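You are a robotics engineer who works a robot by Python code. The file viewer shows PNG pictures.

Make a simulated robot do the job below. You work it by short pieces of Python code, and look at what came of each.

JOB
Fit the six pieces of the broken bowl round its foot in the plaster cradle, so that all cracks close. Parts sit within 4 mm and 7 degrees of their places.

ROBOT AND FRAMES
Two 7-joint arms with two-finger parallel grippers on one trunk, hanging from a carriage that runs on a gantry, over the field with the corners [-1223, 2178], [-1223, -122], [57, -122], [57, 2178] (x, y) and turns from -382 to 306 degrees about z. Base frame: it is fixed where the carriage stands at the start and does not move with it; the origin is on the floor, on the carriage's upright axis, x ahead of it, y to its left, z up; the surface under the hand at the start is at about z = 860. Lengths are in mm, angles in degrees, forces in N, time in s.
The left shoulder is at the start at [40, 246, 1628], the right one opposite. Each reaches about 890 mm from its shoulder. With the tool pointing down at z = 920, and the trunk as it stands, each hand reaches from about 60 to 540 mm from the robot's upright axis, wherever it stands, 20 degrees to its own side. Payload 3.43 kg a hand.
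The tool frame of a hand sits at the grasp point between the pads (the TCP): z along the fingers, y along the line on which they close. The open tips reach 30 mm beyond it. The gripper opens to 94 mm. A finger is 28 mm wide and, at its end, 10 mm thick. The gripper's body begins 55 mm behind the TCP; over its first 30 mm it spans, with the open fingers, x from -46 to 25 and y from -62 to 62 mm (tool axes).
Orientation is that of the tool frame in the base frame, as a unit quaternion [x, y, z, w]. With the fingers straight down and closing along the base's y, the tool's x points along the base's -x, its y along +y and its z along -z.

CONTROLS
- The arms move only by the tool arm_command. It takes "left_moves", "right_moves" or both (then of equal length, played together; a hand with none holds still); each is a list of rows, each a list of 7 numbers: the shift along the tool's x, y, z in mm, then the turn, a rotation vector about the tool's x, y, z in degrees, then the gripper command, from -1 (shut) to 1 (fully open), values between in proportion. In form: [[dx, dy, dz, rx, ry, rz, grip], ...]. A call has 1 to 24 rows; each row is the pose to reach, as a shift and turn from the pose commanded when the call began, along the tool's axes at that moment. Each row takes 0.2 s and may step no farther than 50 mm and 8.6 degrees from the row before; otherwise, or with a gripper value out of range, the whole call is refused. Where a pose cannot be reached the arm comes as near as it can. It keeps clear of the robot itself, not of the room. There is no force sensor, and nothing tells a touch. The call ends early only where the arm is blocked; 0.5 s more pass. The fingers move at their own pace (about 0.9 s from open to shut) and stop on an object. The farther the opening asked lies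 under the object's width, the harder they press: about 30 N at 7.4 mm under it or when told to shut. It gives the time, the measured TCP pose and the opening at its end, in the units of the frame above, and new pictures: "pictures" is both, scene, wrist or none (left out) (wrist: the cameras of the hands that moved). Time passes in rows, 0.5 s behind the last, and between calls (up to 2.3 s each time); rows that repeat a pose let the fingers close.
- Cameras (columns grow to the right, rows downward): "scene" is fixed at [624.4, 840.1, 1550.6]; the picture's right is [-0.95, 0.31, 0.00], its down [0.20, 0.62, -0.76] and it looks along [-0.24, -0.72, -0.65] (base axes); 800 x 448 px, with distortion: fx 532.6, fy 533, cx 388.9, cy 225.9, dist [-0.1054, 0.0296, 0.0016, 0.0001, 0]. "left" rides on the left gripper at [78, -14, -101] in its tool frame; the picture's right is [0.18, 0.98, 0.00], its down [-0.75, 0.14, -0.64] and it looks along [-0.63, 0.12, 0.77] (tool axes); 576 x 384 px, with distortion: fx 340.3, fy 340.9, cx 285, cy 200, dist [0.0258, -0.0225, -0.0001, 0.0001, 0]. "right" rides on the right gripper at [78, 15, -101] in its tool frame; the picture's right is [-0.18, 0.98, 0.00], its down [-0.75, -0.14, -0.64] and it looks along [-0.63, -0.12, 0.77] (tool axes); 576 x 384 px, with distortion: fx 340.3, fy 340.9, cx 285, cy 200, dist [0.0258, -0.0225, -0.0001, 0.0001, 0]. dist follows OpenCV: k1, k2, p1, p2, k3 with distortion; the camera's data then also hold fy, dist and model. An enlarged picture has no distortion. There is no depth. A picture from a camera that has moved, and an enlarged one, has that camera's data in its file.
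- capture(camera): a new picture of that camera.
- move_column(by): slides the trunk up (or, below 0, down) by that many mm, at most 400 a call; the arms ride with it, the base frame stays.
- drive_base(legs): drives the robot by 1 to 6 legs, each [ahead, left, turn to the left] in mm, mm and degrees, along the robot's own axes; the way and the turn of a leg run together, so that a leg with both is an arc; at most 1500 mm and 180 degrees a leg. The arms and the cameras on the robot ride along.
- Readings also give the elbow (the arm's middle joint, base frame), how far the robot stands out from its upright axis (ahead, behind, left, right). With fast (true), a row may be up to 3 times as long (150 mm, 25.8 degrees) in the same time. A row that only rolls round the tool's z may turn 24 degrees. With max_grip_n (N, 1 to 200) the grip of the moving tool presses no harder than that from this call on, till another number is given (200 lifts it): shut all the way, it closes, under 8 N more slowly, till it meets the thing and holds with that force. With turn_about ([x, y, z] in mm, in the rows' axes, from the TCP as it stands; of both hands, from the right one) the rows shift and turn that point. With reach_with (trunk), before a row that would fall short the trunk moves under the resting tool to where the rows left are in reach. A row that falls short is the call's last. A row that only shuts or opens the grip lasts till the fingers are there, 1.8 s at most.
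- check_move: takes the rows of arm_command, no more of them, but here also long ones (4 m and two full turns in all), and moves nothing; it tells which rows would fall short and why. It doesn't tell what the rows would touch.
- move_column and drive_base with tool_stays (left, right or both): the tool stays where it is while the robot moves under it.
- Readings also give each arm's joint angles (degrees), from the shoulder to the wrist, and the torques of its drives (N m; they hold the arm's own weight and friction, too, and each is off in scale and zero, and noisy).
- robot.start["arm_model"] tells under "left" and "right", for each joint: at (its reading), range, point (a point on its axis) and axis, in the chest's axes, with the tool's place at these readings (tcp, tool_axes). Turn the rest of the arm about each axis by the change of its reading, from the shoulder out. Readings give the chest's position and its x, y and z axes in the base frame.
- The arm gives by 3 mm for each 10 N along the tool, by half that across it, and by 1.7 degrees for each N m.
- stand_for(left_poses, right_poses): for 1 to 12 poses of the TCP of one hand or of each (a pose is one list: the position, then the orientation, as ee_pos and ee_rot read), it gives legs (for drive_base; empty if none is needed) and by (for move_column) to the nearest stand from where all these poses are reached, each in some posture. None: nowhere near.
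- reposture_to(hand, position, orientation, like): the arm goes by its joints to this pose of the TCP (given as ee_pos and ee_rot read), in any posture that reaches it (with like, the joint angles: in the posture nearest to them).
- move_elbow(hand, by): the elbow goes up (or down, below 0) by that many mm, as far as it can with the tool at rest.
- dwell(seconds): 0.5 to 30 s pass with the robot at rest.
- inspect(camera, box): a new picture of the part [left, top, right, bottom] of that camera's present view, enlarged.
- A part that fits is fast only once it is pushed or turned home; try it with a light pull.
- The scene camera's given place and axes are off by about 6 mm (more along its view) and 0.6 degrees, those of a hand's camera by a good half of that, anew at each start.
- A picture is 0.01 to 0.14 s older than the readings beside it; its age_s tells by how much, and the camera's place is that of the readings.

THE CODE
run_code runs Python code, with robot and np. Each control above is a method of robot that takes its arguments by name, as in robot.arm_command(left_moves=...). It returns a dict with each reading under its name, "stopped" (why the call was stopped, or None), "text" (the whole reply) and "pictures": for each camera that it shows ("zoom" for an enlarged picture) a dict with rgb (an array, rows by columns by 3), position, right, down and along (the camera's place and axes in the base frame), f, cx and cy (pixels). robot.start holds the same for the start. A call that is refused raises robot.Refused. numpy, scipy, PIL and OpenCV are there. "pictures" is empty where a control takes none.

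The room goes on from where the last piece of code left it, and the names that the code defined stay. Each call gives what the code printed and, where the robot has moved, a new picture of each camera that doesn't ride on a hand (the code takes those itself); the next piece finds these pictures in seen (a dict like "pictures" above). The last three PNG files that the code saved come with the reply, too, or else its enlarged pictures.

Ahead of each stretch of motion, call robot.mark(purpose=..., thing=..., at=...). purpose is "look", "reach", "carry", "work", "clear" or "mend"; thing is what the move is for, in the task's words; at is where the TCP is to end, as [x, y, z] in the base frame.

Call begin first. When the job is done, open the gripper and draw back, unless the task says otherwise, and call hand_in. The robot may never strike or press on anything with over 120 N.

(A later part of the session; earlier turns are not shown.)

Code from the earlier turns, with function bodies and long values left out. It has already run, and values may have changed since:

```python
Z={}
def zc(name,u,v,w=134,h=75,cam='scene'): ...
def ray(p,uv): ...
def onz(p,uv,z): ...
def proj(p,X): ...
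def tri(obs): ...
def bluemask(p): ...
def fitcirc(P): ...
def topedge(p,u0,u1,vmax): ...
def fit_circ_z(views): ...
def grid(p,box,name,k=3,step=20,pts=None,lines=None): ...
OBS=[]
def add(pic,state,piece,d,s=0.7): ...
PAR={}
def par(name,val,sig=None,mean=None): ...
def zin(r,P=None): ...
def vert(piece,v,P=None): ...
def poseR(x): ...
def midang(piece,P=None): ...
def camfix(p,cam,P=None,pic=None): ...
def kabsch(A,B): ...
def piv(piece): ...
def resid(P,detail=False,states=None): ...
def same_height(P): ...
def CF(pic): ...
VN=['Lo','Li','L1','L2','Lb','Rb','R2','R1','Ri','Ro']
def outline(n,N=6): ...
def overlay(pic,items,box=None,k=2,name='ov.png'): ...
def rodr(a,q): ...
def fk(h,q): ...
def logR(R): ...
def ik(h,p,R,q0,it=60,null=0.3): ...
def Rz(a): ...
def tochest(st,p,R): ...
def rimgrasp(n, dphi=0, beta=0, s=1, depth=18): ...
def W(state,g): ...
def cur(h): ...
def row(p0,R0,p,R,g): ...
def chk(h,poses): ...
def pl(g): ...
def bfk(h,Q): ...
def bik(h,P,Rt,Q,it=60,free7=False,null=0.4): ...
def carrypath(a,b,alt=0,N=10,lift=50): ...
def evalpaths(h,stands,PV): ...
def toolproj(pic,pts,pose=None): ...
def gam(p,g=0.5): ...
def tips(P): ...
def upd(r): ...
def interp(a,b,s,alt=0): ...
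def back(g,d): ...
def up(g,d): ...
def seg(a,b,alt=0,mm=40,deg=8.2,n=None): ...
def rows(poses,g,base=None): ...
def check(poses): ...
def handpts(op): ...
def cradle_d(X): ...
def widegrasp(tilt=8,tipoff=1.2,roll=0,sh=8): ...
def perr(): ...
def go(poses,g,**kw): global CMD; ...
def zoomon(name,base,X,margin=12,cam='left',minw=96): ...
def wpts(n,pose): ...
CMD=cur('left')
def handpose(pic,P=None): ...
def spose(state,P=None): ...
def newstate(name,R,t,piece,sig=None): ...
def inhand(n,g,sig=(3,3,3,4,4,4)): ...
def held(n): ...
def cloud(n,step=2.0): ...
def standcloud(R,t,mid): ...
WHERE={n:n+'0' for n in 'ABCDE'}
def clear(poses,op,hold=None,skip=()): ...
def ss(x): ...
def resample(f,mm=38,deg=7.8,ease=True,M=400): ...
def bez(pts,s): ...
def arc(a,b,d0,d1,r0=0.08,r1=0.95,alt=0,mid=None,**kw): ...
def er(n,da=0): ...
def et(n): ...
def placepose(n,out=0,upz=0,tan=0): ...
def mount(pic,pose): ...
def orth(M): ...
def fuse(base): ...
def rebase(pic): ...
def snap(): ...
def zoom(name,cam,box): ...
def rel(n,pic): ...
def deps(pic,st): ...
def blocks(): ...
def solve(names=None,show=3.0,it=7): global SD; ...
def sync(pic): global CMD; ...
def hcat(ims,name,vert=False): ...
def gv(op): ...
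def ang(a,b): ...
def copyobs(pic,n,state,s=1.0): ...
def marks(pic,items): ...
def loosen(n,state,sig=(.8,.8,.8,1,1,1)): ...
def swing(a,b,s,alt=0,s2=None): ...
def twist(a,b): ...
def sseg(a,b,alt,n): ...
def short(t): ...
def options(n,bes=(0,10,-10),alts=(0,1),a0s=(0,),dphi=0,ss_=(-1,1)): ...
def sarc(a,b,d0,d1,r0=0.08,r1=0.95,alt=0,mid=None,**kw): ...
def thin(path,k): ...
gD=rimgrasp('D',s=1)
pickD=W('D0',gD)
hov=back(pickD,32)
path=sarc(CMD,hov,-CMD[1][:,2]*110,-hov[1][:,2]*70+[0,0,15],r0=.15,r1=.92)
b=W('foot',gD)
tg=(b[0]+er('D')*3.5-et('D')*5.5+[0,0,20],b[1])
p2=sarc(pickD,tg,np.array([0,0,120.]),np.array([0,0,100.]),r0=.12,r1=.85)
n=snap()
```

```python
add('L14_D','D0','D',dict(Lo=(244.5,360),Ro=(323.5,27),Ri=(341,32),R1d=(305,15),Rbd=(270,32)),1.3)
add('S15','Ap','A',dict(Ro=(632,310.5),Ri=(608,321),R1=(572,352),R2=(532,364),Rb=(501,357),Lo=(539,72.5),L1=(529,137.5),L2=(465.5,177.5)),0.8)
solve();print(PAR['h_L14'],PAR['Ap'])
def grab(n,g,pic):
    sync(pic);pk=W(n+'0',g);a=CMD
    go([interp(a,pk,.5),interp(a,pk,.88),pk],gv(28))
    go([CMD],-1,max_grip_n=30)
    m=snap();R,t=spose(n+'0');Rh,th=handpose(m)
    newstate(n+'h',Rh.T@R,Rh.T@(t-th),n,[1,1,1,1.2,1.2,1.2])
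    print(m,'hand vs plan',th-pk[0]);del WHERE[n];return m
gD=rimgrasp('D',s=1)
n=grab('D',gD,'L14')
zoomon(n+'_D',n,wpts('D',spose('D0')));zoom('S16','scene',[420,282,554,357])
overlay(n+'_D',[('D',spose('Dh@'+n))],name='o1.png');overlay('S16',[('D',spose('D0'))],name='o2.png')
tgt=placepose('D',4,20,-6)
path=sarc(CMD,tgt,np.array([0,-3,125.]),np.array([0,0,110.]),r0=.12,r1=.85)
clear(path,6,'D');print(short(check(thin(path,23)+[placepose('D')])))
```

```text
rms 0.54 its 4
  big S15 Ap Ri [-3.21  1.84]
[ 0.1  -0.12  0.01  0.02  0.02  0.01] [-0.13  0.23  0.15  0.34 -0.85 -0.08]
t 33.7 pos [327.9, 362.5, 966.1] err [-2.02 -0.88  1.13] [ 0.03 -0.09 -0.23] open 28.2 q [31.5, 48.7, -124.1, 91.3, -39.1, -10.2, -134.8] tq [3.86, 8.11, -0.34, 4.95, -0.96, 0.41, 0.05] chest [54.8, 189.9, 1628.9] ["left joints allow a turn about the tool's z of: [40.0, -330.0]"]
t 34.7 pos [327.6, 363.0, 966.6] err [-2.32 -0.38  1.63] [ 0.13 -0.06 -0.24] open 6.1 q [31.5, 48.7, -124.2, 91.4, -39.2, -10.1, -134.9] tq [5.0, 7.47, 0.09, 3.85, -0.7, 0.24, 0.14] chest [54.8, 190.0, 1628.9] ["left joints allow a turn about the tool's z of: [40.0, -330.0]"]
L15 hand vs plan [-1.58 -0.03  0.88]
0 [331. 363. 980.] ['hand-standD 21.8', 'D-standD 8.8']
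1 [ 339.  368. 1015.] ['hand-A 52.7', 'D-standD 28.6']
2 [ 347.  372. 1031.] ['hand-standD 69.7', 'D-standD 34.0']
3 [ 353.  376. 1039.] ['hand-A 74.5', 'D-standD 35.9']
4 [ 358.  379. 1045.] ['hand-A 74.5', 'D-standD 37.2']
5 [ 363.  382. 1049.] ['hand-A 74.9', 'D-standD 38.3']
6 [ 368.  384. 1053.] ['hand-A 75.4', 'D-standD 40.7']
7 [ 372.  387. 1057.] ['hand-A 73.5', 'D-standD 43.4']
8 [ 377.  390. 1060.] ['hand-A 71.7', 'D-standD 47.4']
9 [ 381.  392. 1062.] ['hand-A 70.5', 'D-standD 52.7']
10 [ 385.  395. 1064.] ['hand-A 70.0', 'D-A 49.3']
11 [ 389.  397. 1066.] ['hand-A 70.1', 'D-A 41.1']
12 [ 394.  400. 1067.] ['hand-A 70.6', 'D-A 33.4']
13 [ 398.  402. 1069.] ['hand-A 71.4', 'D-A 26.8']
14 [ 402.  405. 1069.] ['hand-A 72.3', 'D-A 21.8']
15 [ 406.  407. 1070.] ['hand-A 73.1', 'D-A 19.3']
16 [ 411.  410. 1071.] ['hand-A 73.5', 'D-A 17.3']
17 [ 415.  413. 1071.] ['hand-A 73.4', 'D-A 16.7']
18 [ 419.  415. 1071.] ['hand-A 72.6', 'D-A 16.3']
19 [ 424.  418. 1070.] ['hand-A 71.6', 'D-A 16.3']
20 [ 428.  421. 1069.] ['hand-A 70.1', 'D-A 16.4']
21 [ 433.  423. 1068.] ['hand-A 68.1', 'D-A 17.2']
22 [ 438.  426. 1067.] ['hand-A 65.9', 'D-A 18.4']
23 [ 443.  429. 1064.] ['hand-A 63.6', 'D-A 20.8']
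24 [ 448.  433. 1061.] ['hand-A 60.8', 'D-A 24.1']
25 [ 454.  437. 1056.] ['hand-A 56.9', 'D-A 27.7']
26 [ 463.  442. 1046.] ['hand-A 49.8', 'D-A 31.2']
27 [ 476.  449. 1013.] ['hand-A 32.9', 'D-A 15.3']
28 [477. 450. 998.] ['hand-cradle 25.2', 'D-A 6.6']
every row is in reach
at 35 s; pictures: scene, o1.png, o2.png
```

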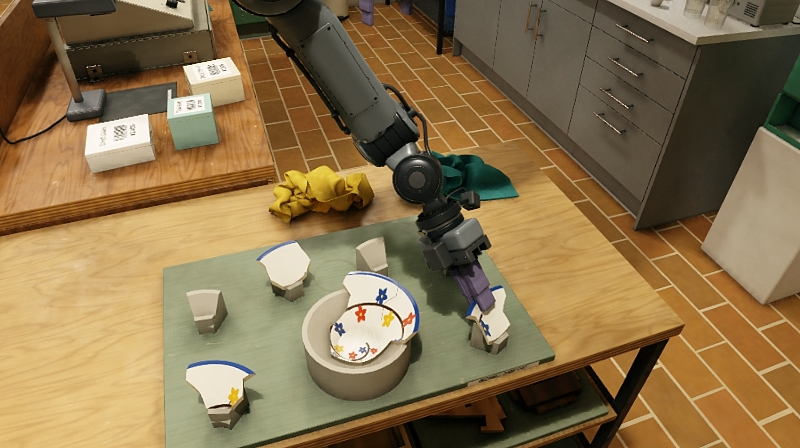

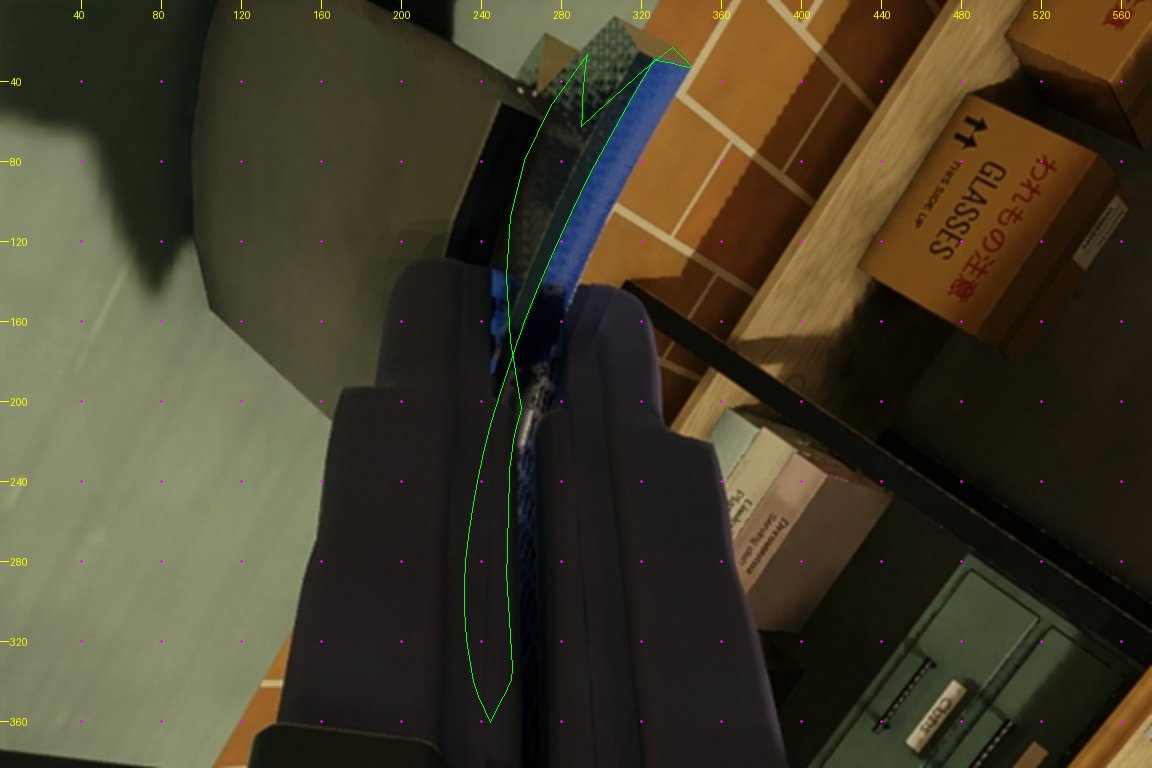

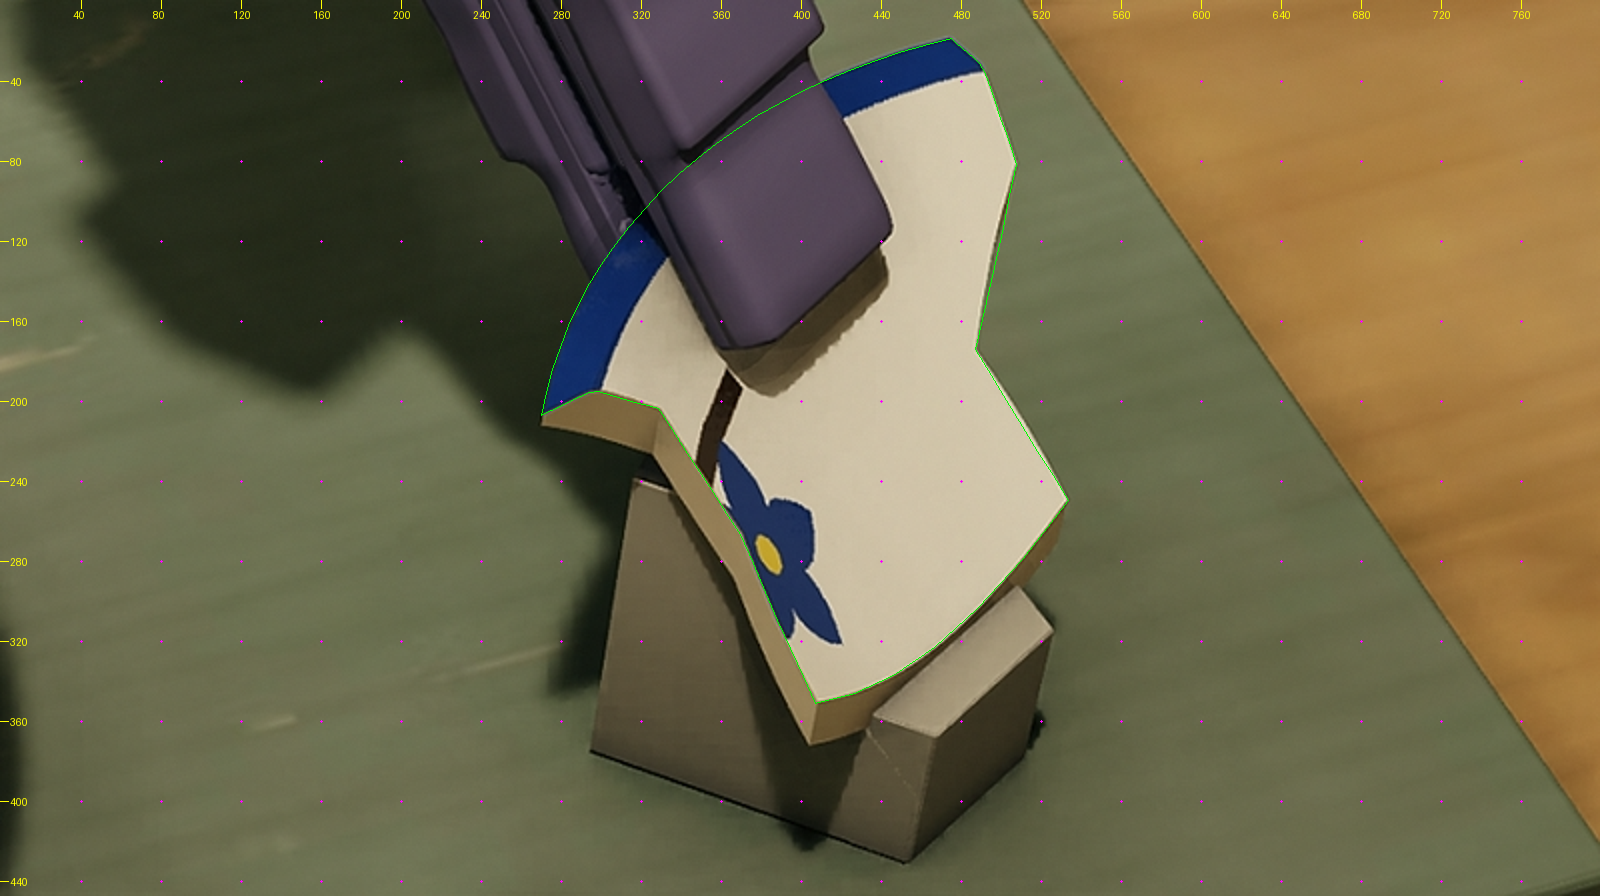

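```python
path=sarc(CMD,tgt,np.array([0,-3,135.]),np.array([0,0,120.]),r0=.08,r1=.88,deg=8.4)
print(len(path));clear(path[:3]+path[12:16]+path[-5:],6,'D')
print(short(check(path[:24])))
robot.mark(purpose='carry',thing='the bowl piece with the branch end and blue flower',at=[float(v) for v in placepose('D')[0]])
go(path,-1)
n=snap();print(n,rel('D',n))
zoom('S17','scene',[300,300,443,380])
overlay(n,[('D',spose('Dh@'+n)),('A',spose('Ap'))],name='o1.png');overlay('S17',[('D',spose('Dh@'+n))],name='o2.png');
```

```text
27
0 [331. 363. 980.] ['hand-standD 21.7', 'D-standD 8.8']
1 [ 338.  367. 1015.] ['hand-A 54.0', 'D-standD 27.7']
2 [ 345.  371. 1031.] ['hand-standD 70.1', 'D-standD 33.5']
3 [ 397.  402. 1076.] ['hand-A 78.6', 'D-A 31.8']
4 [ 402.  405. 1077.] ['hand-A 79.7', 'D-A 27.9']
5 [ 407.  408. 1078.] ['hand-A 80.7', 'D-A 25.4']
6 [ 412.  411. 1078.] ['hand-A 80.9', 'D-A 24.6']
7 [ 450.  434. 1066.] ['hand-A 65.6', 'D-A 27.7']
8 [ 457.  438. 1060.] ['hand-A 60.4', 'D-A 30.2']
9 [ 466.  443. 1047.] ['hand-A 51.4', 'D-A 32.1']
10 [ 476.  450. 1013.] ['hand-A 33.0', 'D-A 15.3']
11 [477. 450. 998.] ['hand-cradle 25.2', 'D-A 6.6']
every row is in reach
t 40.1 pos [456.1, 438.9, 1059.6] err [-0.55  0.98  0.1 ] [-0.22  0.07 -0.16] open 6.1 q [-34.1, 64.0, -96.5, 84.5, 78.1, -9.1, -25.5] tq [-8.82, 12.71, -4.88, 1.75, 1.33, 0.05, -0.01] chest [54.8, 189.9, 1628.9] ["left joints allow a turn about the tool's z of: [150.0, -200.0]"]
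t 41.3 pos [476.6, 450.5, 998.5] err [0.07 0.46 0.32] [-0.1  -0.12 -0.26] open 6.0 q [-38.2, 51.8, -84.1, 60.9, 73.5, -1.4, -7.0] tq [-10.52, 11.62, -3.5, 0.32, 1.53, 0.05, 0.01] chest [54.9, 190.0, 1628.9] ["left joints allow a turn about the tool's z of: [170.0, -200.0]"]
L16 (array([ 4.34, -6.48, 20.3 ]), array([-0.08,  0.2 , -0.27]))
at 41 s; pictures: scene, o1.png, o2.png
```

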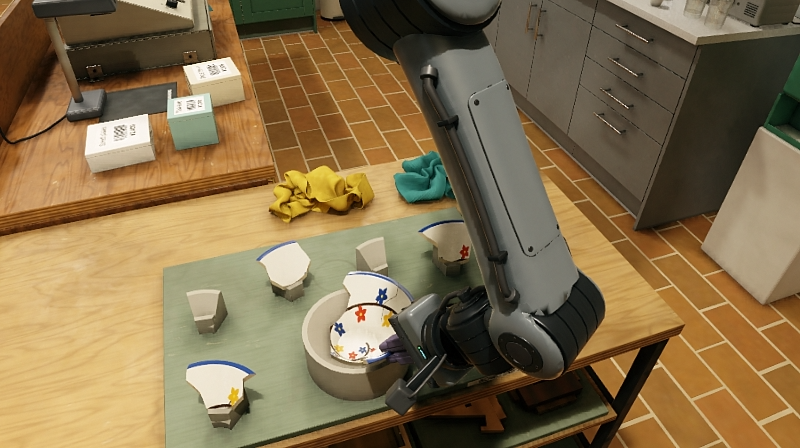

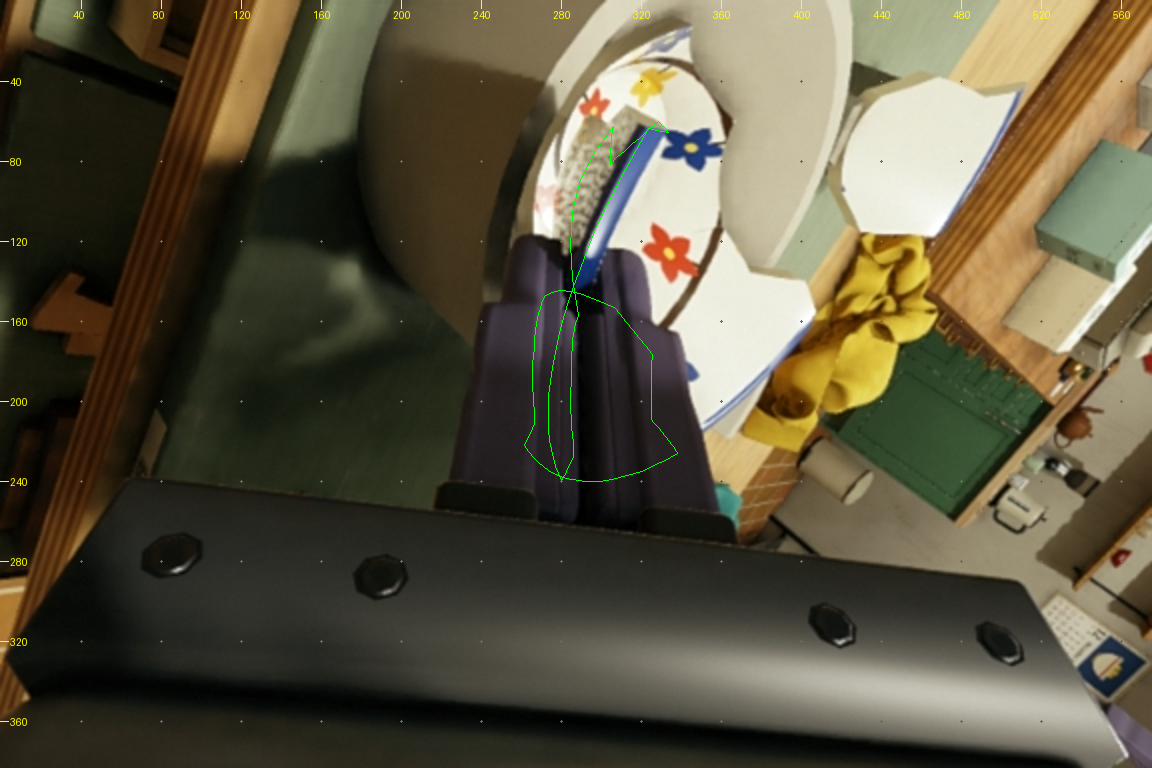

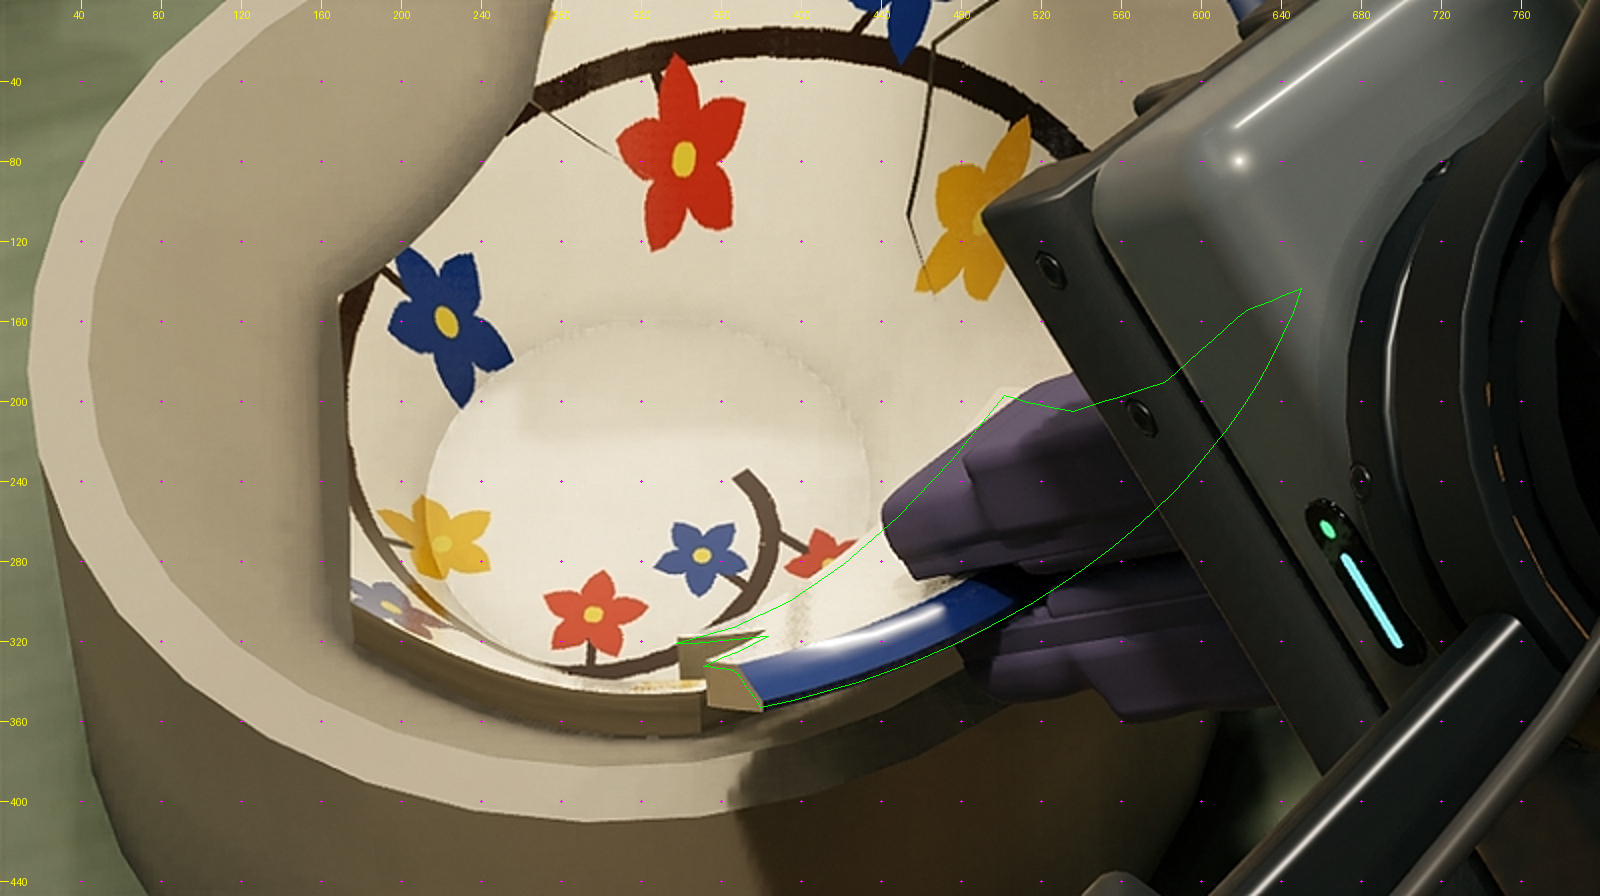

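```python
OBS[:]=[o for o in OBS if not(o[0]=='S15' and o[3]=='Ri')]
zoom('L16_z','left',[235,10,415,130])
grid(Z['L16_z'],(0,0,576,384),'o1.png',k=3,step=20,pts=marks('L16_z',[('foot','O',['P5','P6','P1','fb','fy','fr']),('Dh@L16','D',['Ro','Ri','R1','R1d','Rbd'])]))
grid(Z['S17'],(320,180,520,370),'o2.png',k=6,step=10,pts=marks('S17',[('Dh@L16','D',['Ro','Ri','R1','R1d','R2','Rb','Lb'])]));
```

```text
foot P5 [360.3  12. ]; foot P6 [427.2 165.4]; foot P1 [405.6 329.4]; foot fb [356.9 206.2]; foot fy [286.7 105.5]; foot fr [201.6 146.9]; Dh@L16 Ro [284.8 171.2]; Dh@L16 Ri [316.6 177.1]; Dh@L16 R1 [300.2 160.8]; Dh@L16 R1d [252.2 135.4]; Dh@L16 Rbd [192.8 147.5]; 
Dh@L16 Ro [379.9 353.3]; Dh@L16 Ri [366.1 334.6]; Dh@L16 R1 [351.4 332.6]; Dh@L16 R1d [352.5 354.7]; Dh@L16 R2 [383.7 317.6]; Dh@L16 Rb [337.5 321.4]; Dh@L16 Lb [501.7 197.2];
at 41 s; pictures: o1.png, o2.png
```

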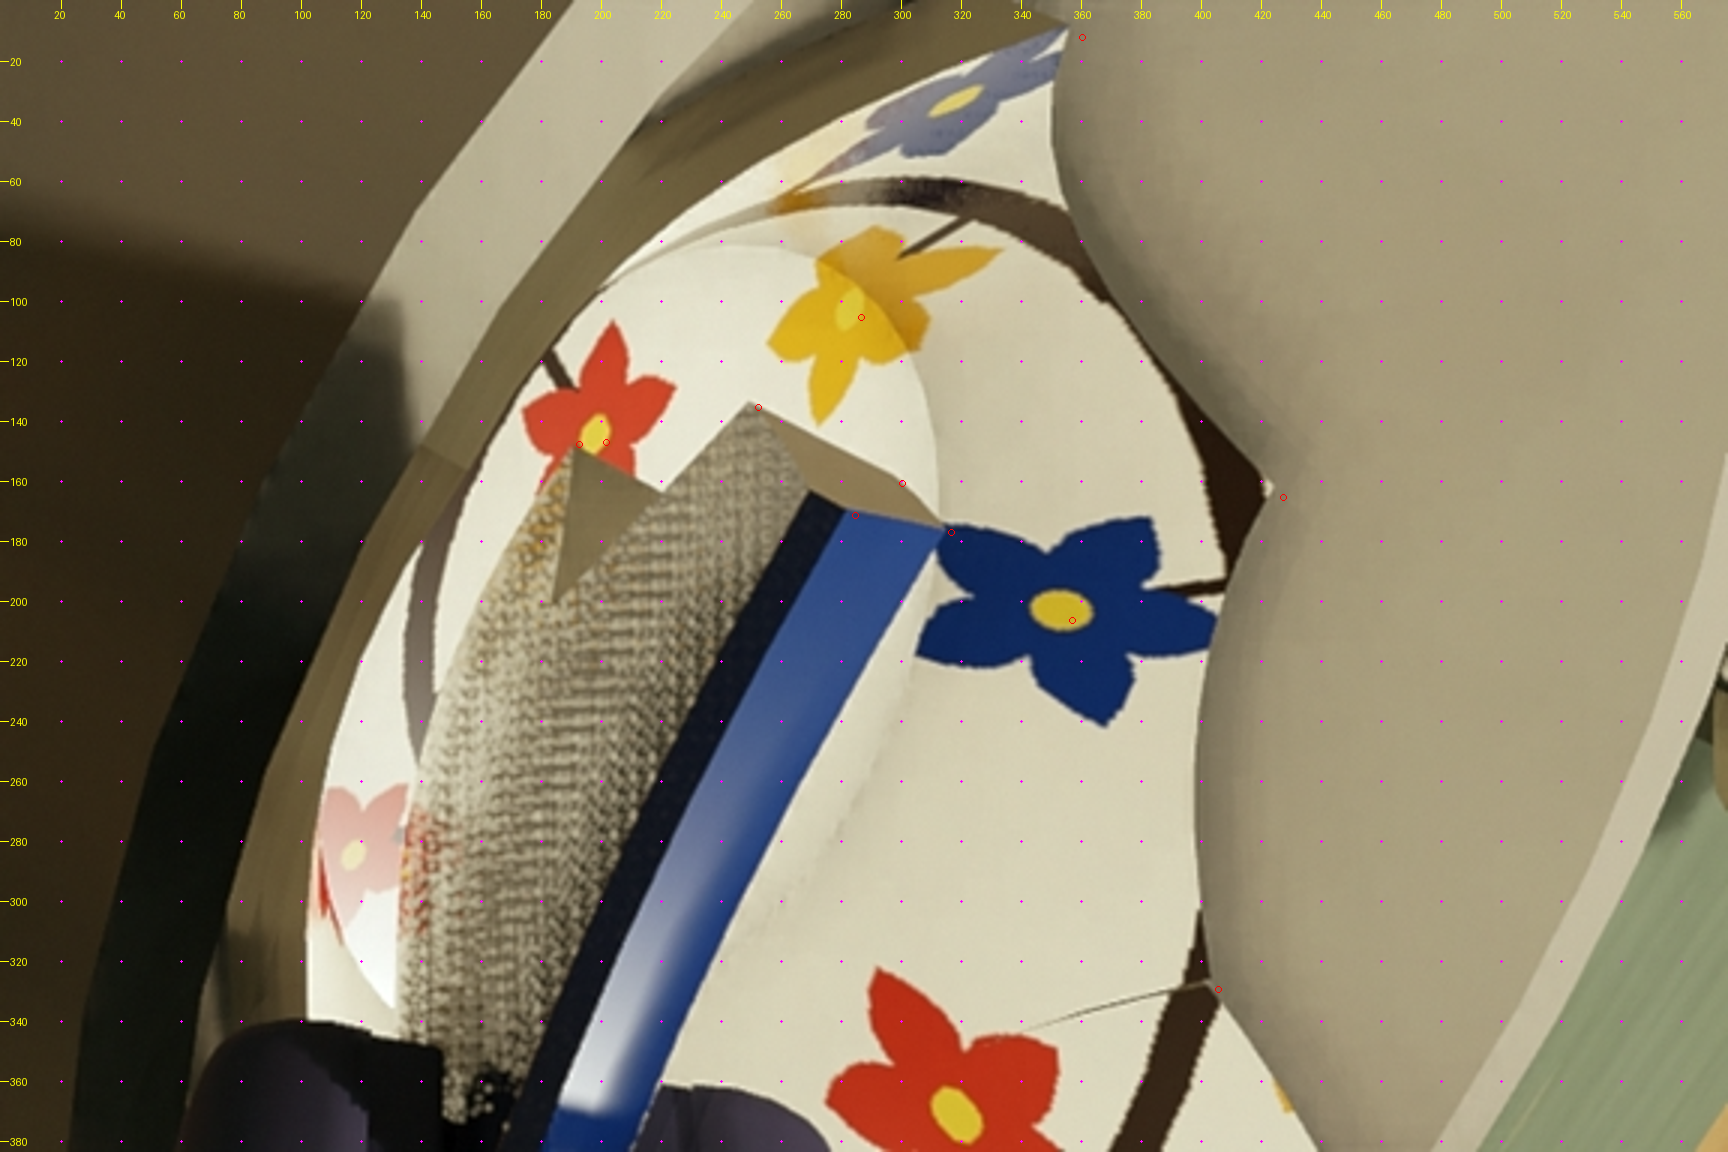

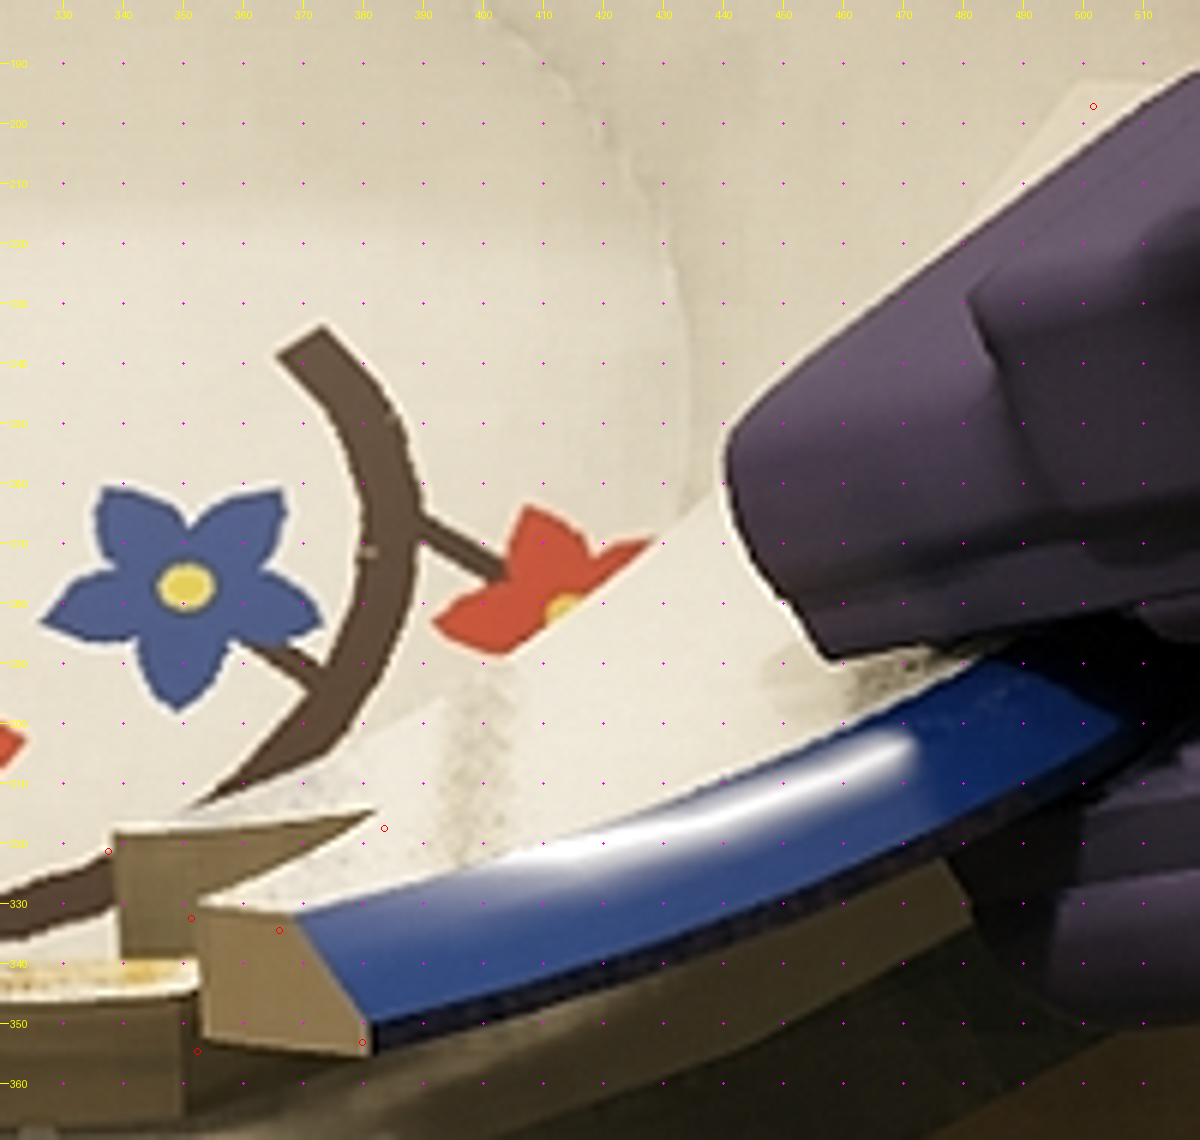

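```python
add('L16_z','foot','O',dict(P5=(356,9),P6=(424,162),fb=(353.3,203),fy=(283,102.5),fr=(198,144),fb2=(318,33),P4=(155,156),P4d=(139,147.5)),1.0)
add('L16_z','Dh@L16','D',dict(Ro=(281.5,169.3),Ri=(314.3,175.3),R1=(298.5,158.7),R1d=(249,133.3),Rbd=(190.7,148)),1.0)
add('S17','Dh@L16','D',dict(Ro=(381,349.8),Ri=(368,331.7),R1=(352.5,330),R1d=(353.3,352.3),R2=(382.5,314.5),Rb=(338.3,318.3),Lb=(500,193)),0.7)
solve();print(PAR['Dh'],SD['Dh'],PAR['h_L16'],rel('D','L16'))
sync('L16')
path=[placepose('D',3.4,9,-3.8),placepose('D',2.0,3.5,-2.0),placepose('D',1.1,1.4,-1.0),placepose('D',.6,.6,-.5)]
clear(path,6,'D')
go(path,-1)
n=snap();print(n,rel('D',n))
zoom('S18','scene',[300,300,443,380]);zoom(n+'_z','left',[235,30,415,150])
grid(Z[n+'_z'],(0,0,576,384),'o1.png',k=3,step=20,pts=marks(n+'_z',[('foot','O',['P5','P6','P4','P4d','fb','fy','fr']),('Dh@'+n,'D',['Ro','Ri','R1','R1d','Rbd'])]))
grid(Z['S18'],(320,190,540,410),'o2.png',k=5,step=10,pts=marks('S18',[('Dh@'+n,'D',['Ro','Ri','R1','R1d','R2','Rb','Lb'])]));
```

```text
rms 0.76 its 4
  big L16_z foot P4d [-13.71  -8.52]
[-0.06  0.28  0.39  0.19  0.1  -0.75] [0.28 0.3  0.6  0.21 0.17 0.23] [0.32 0.5  0.01 0.03 0.02 0.09] (array([ 3.76, -6.08, 20.84]), array([0.26, 0.07, 0.35]))
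0 [475. 449. 987.] ['hand-cradle 15.7', 'D-cradle 2.1']
1 [474. 447. 982.] ['hand-cradle 10.9', 'D-cradle 0.2']
2 [473. 446. 979.] ['hand-cradle 8.6', 'D-cradle -0.2']
3 [473. 445. 979.] ['hand-cradle 7.7', 'D-cradle -0.2']
t 42.4 pos [473.4, 446.4, 979.2] err [0.29 1.21 0.55] [-0.03  0.23  0.39] open 6.1 q [-36.9, 48.3, -83.1, 56.0, 71.6, -0.3, -5.9] tq [-10.66, 10.22, -2.5, -0.34, 1.49, 0.11, 0.11] chest [54.8, 189.9, 1628.9] ["left joints allow a turn about the tool's z of: [180.0, -300.0]"]
L17 (array([ 1.29, -0.8 ,  0.98]), array([0.22, 0.01, 0.37]))
foot P5 [443.  -54.6]; foot P6 [497.3 109.5]; foot P4 [228.1 105.6]; foot P4d [193.2  86.3]; foot fb [419.4 152.4]; foot fy [350.6  45.9]; foot fr [262.3  90.5]; Dh@L17 Ro [281.9 106.2]; Dh@L17 Ri [313.9 111.9]; Dh@L17 R1 [297.8  95.2]; Dh@L17 R1d [249.6  70.5]; Dh@L17 Rbd [191.2  83.8]; 
Dh@L17 Ro [393.  381.5]; Dh@L17 Ri [379.4 363.1]; Dh@L17 R1 [364.5 361. ]; Dh@L17 R1d [365.6 382.3]; Dh@L17 R2 [395. 345.]; Dh@L17 Rb [350.  348.2]; Dh@L17 Lb [508.3 224.3];
at 42 s; pictures: scene, o1.png, o2.png
```

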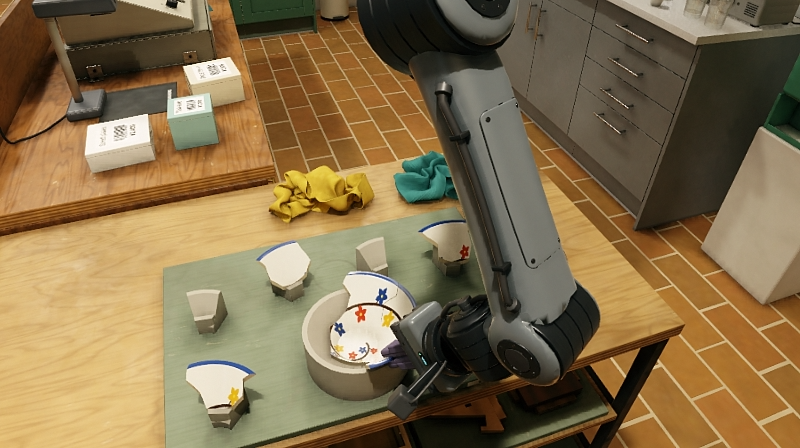

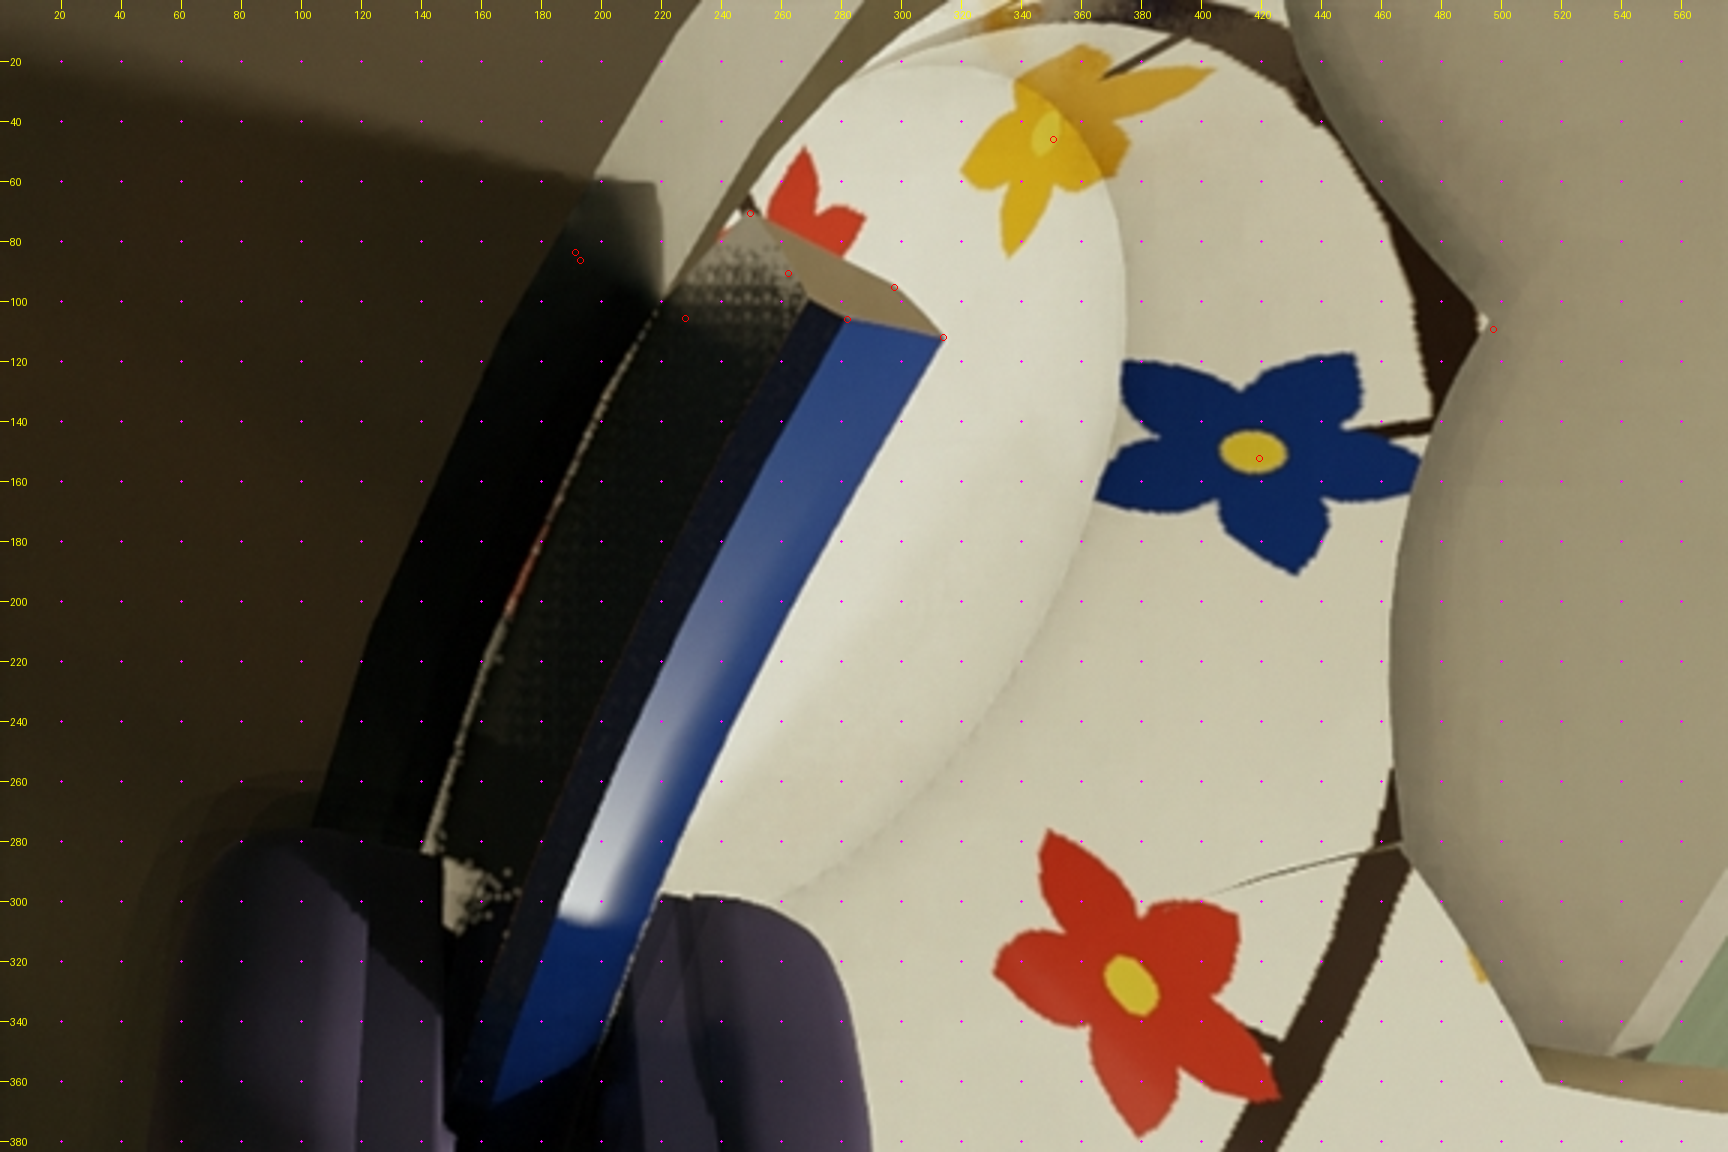

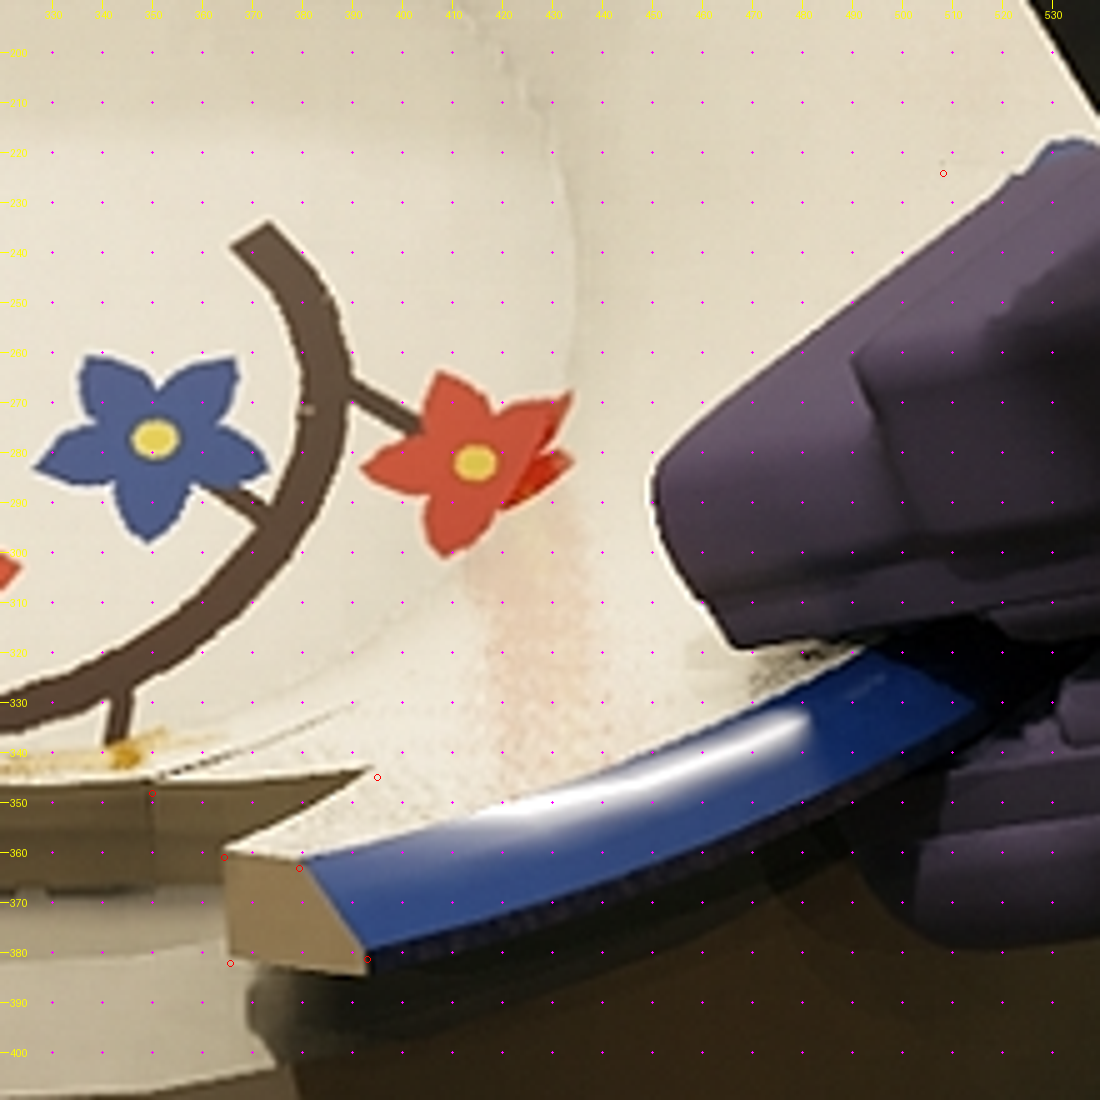

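```python
OBS[:]=[o for o in OBS if not(o[0]=='L16_z' and o[3] in('P4d','P4'))]
add('L17_z','foot','O',dict(P6=(495.5,106.5),fb=(417.3,150.3),fy=(348.5,43.5)),1.0)
add('L17_z','Dh@L17','D',dict(Ro=(281.5,106),Ri=(314.3,112),R1=(298.5,95.5),R1d=(249,70)),1.0)
add('S18','Dh@L17','D',dict(Ro=(392.7,379.5),Ri=(379.7,361.7),R1=(364.5,359.3),R1d=(365,381),R2=(394,343),Rb=(350,345.7)),0.7)
solve();r0=rel('D','L17');print(r0)
if abs(r0[0][1])<0.9 and r0[0][0]<1.3:
    robot.mark(purpose='clear',thing='the bowl piece with the branch end and blue flower',at=[float(v) for v in back(CMD,35)[0]])
    sync('L17');go([CMD],gv(28))
    newstate('Dp',*spose('foot'),'D',[1.5,1.5,1.5,2,2,2]);WHERE['D']='Dp'
    zoom('S19','scene',[300,300,443,380]);grid(Z['S19'],(320,190,540,410),'o2.png',k=5,step=10)
    options('B',a0s=(0,1),bes=(0,-10))
```

```text
rms 0.51 its 3
(array([ 1.16, -0.65,  1.49]), array([0.2 , 0.15, 0.27]))
t 43.4 pos [473.3, 446.2, 979.0] err [ 0.37  0.59 -0.22] [-0.   -0.    0.07] open 28.3 q [-36.8, 48.3, -83.1, 56.0, 71.6, -0.3, -5.9] tq [-11.19, 11.07, -2.77, -0.31, 1.46, 0.05, 0.03] chest [54.8, 189.9, 1628.9] ["left joints allow a turn about the tool's z of: [180.0, -300.0]"]
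be 0 s -1 a0 0 alt 0 1 -115 every row is in reach
be 0 s -1 a0 0 alt 1 1 -115 every row is in reach
be 0 s -1 a0 1 alt 0 1 -115 every row is in reach
be 0 s -1 a0 1 alt 1 1 -115 row 13, 14, 15, 16, 17, 18 (row 13: joint 5, 7 at its end; short by 6.0 mm and 5.0 degrees +other)
be 0 s 1 a0 0 alt 0 -179 -115 every row is in reach
be 0 s 1 a0 0 alt 1 -179 -115 row 12, 18, 19, 20 (row 12: the arm would meet the robot's body; short by 3.0 mm and 3.0 degrees +other)
be 0 s 1 a0 1 alt 0 -179 -115 every row is in reach
be 0 s 1 a0 1 alt 1 -179 -115 row 18, 19, 20 (row 18: joint 6, 7 at its end; short by 4.0 mm and 3.0 degrees +other)
be -10 s -1 a0 0 alt 0 10 -114 every row is in reach
be -10 s -1 a0 0 alt 1 10 -114 every row is in reach
be -10 s -1 a0 1 alt 0 10 -114 every row is in reach
be -10 s -1 a0 1 alt 1 10 -114 every row is in reach
be -10 s 1 a0 0 alt 0 -170 -114 every row is in reach
be -10 s 1 a0 0 alt 1 -170 -114 row 18, 19, 20 (row 18: joint 6, 7 at its end; short by 4.0 mm and 3.0 degrees +other)
be -10 s 1 a0 1 alt 0 -170 -114 every row is in reach
be -10 s 1 a0 1 alt 1 -170 -114 row 18, 19, 20 (row 18: joint 6, 7 at its end; short by 4.0 mm and 3.0 degrees +other)
at 43 s; pictures: scene, o2.png
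```

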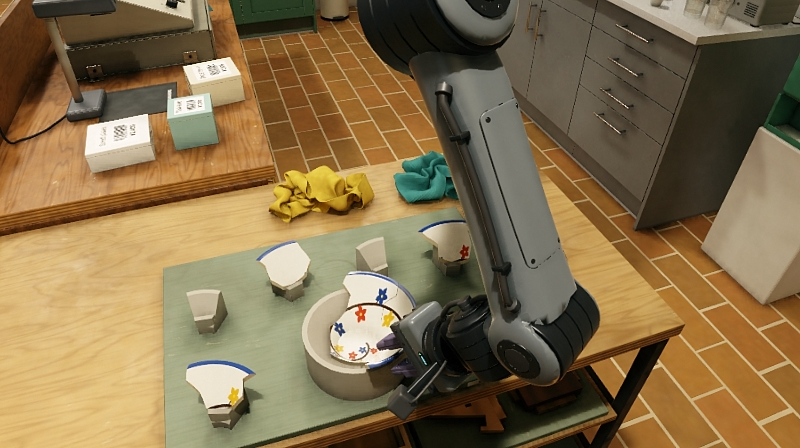

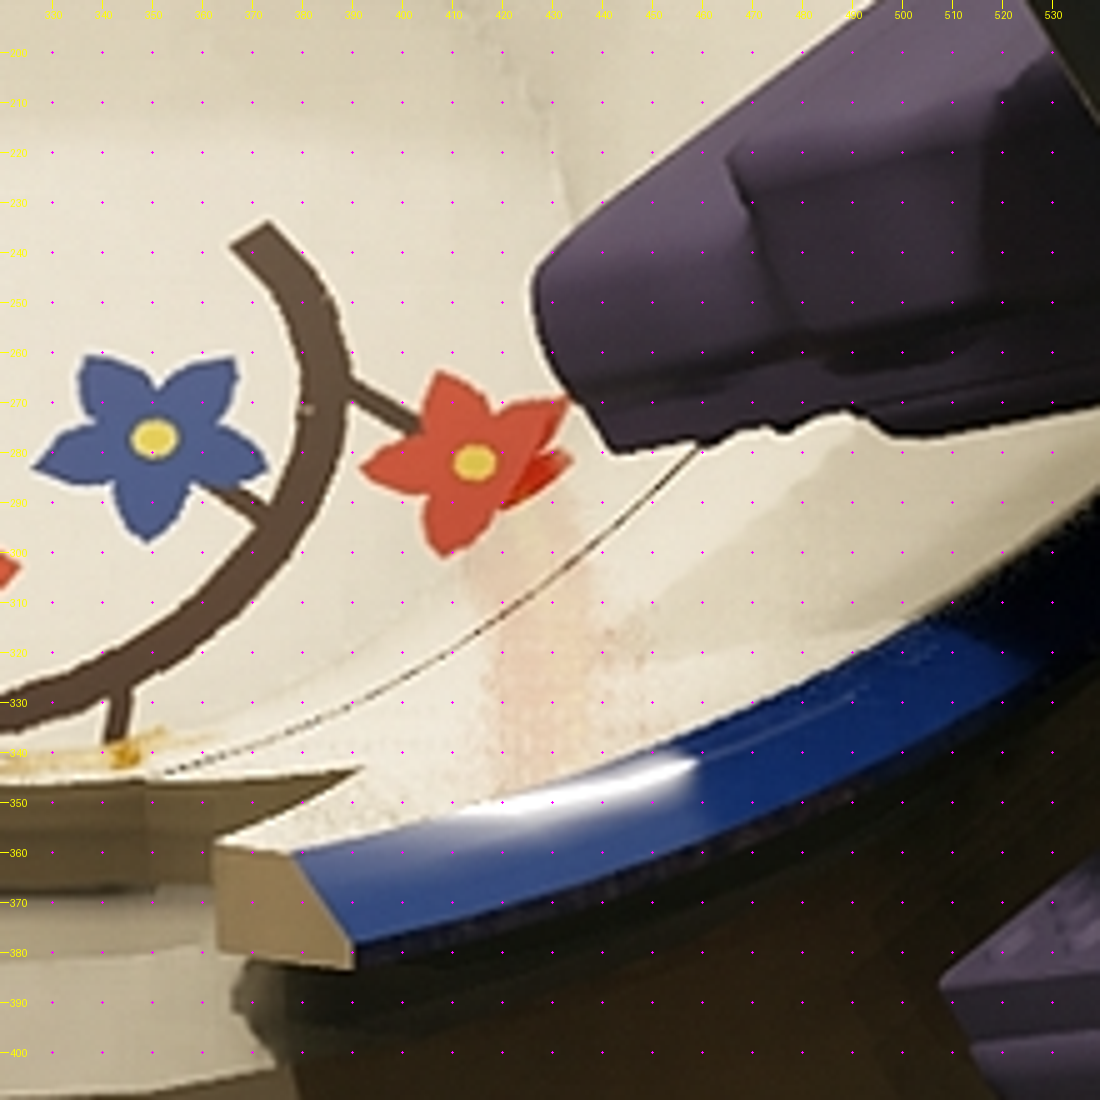

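```python
gB=rimgrasp('B',s=-1);pickB=W('B0',gB);hov=back(pickB,32)
path=sarc(CMD,hov,-CMD[1][:,2]*110+[0,0,10],-hov[1][:,2]*90+[0,0,25],r0=.15,r1=.92)
clear(path+[pickB],28)
b=W('foot',gB);tg=(b[0]+er('B')*3.5-et('B')*5.5+[0,0,20],b[1])
p2=sarc(pickB,tg,np.array([0,0,130.]),np.array([0,0,120.]),r0=.1,r1=.85)
print(len(path),len(p2),short(check(thin(path,9)+[pickB]+thin(p2,13)+[b])),short(check(path+[pickB])))
```

```text
0 [470. 452. 993.] ['hand-D 7.0']
1 [ 477.  436. 1023.] ['hand-D 17.1']
2 [ 491.  405. 1038.] ['hand-D 42.3']
3 [ 506.  373. 1047.] ['hand-D 69.0']
4 [ 519.  343. 1051.] ['hand-F 73.0']
5 [ 532.  315. 1054.] ['hand-F 66.0']
6 [ 545.  288. 1055.] ['hand-F 63.6']
7 [ 557.  261. 1054.] ['hand-F 65.7']
8 [ 569.  234. 1052.] ['hand-F 74.9']
9 [ 581.  208. 1049.] ['hand-B 64.5']
10 [ 594.  181. 1042.] ['hand-B 50.1']
11 [ 606.  154. 1031.] ['hand-B 39.6']
12 [ 615.  135. 1003.] ['hand-B 27.5']
13 [613. 139. 989.] ['hand-B 17.7']
14 [605. 158. 964.] ['hand-B 10.1']
14 22 every row is in reach every row is in reach
at 43 s; pictures: scene
```

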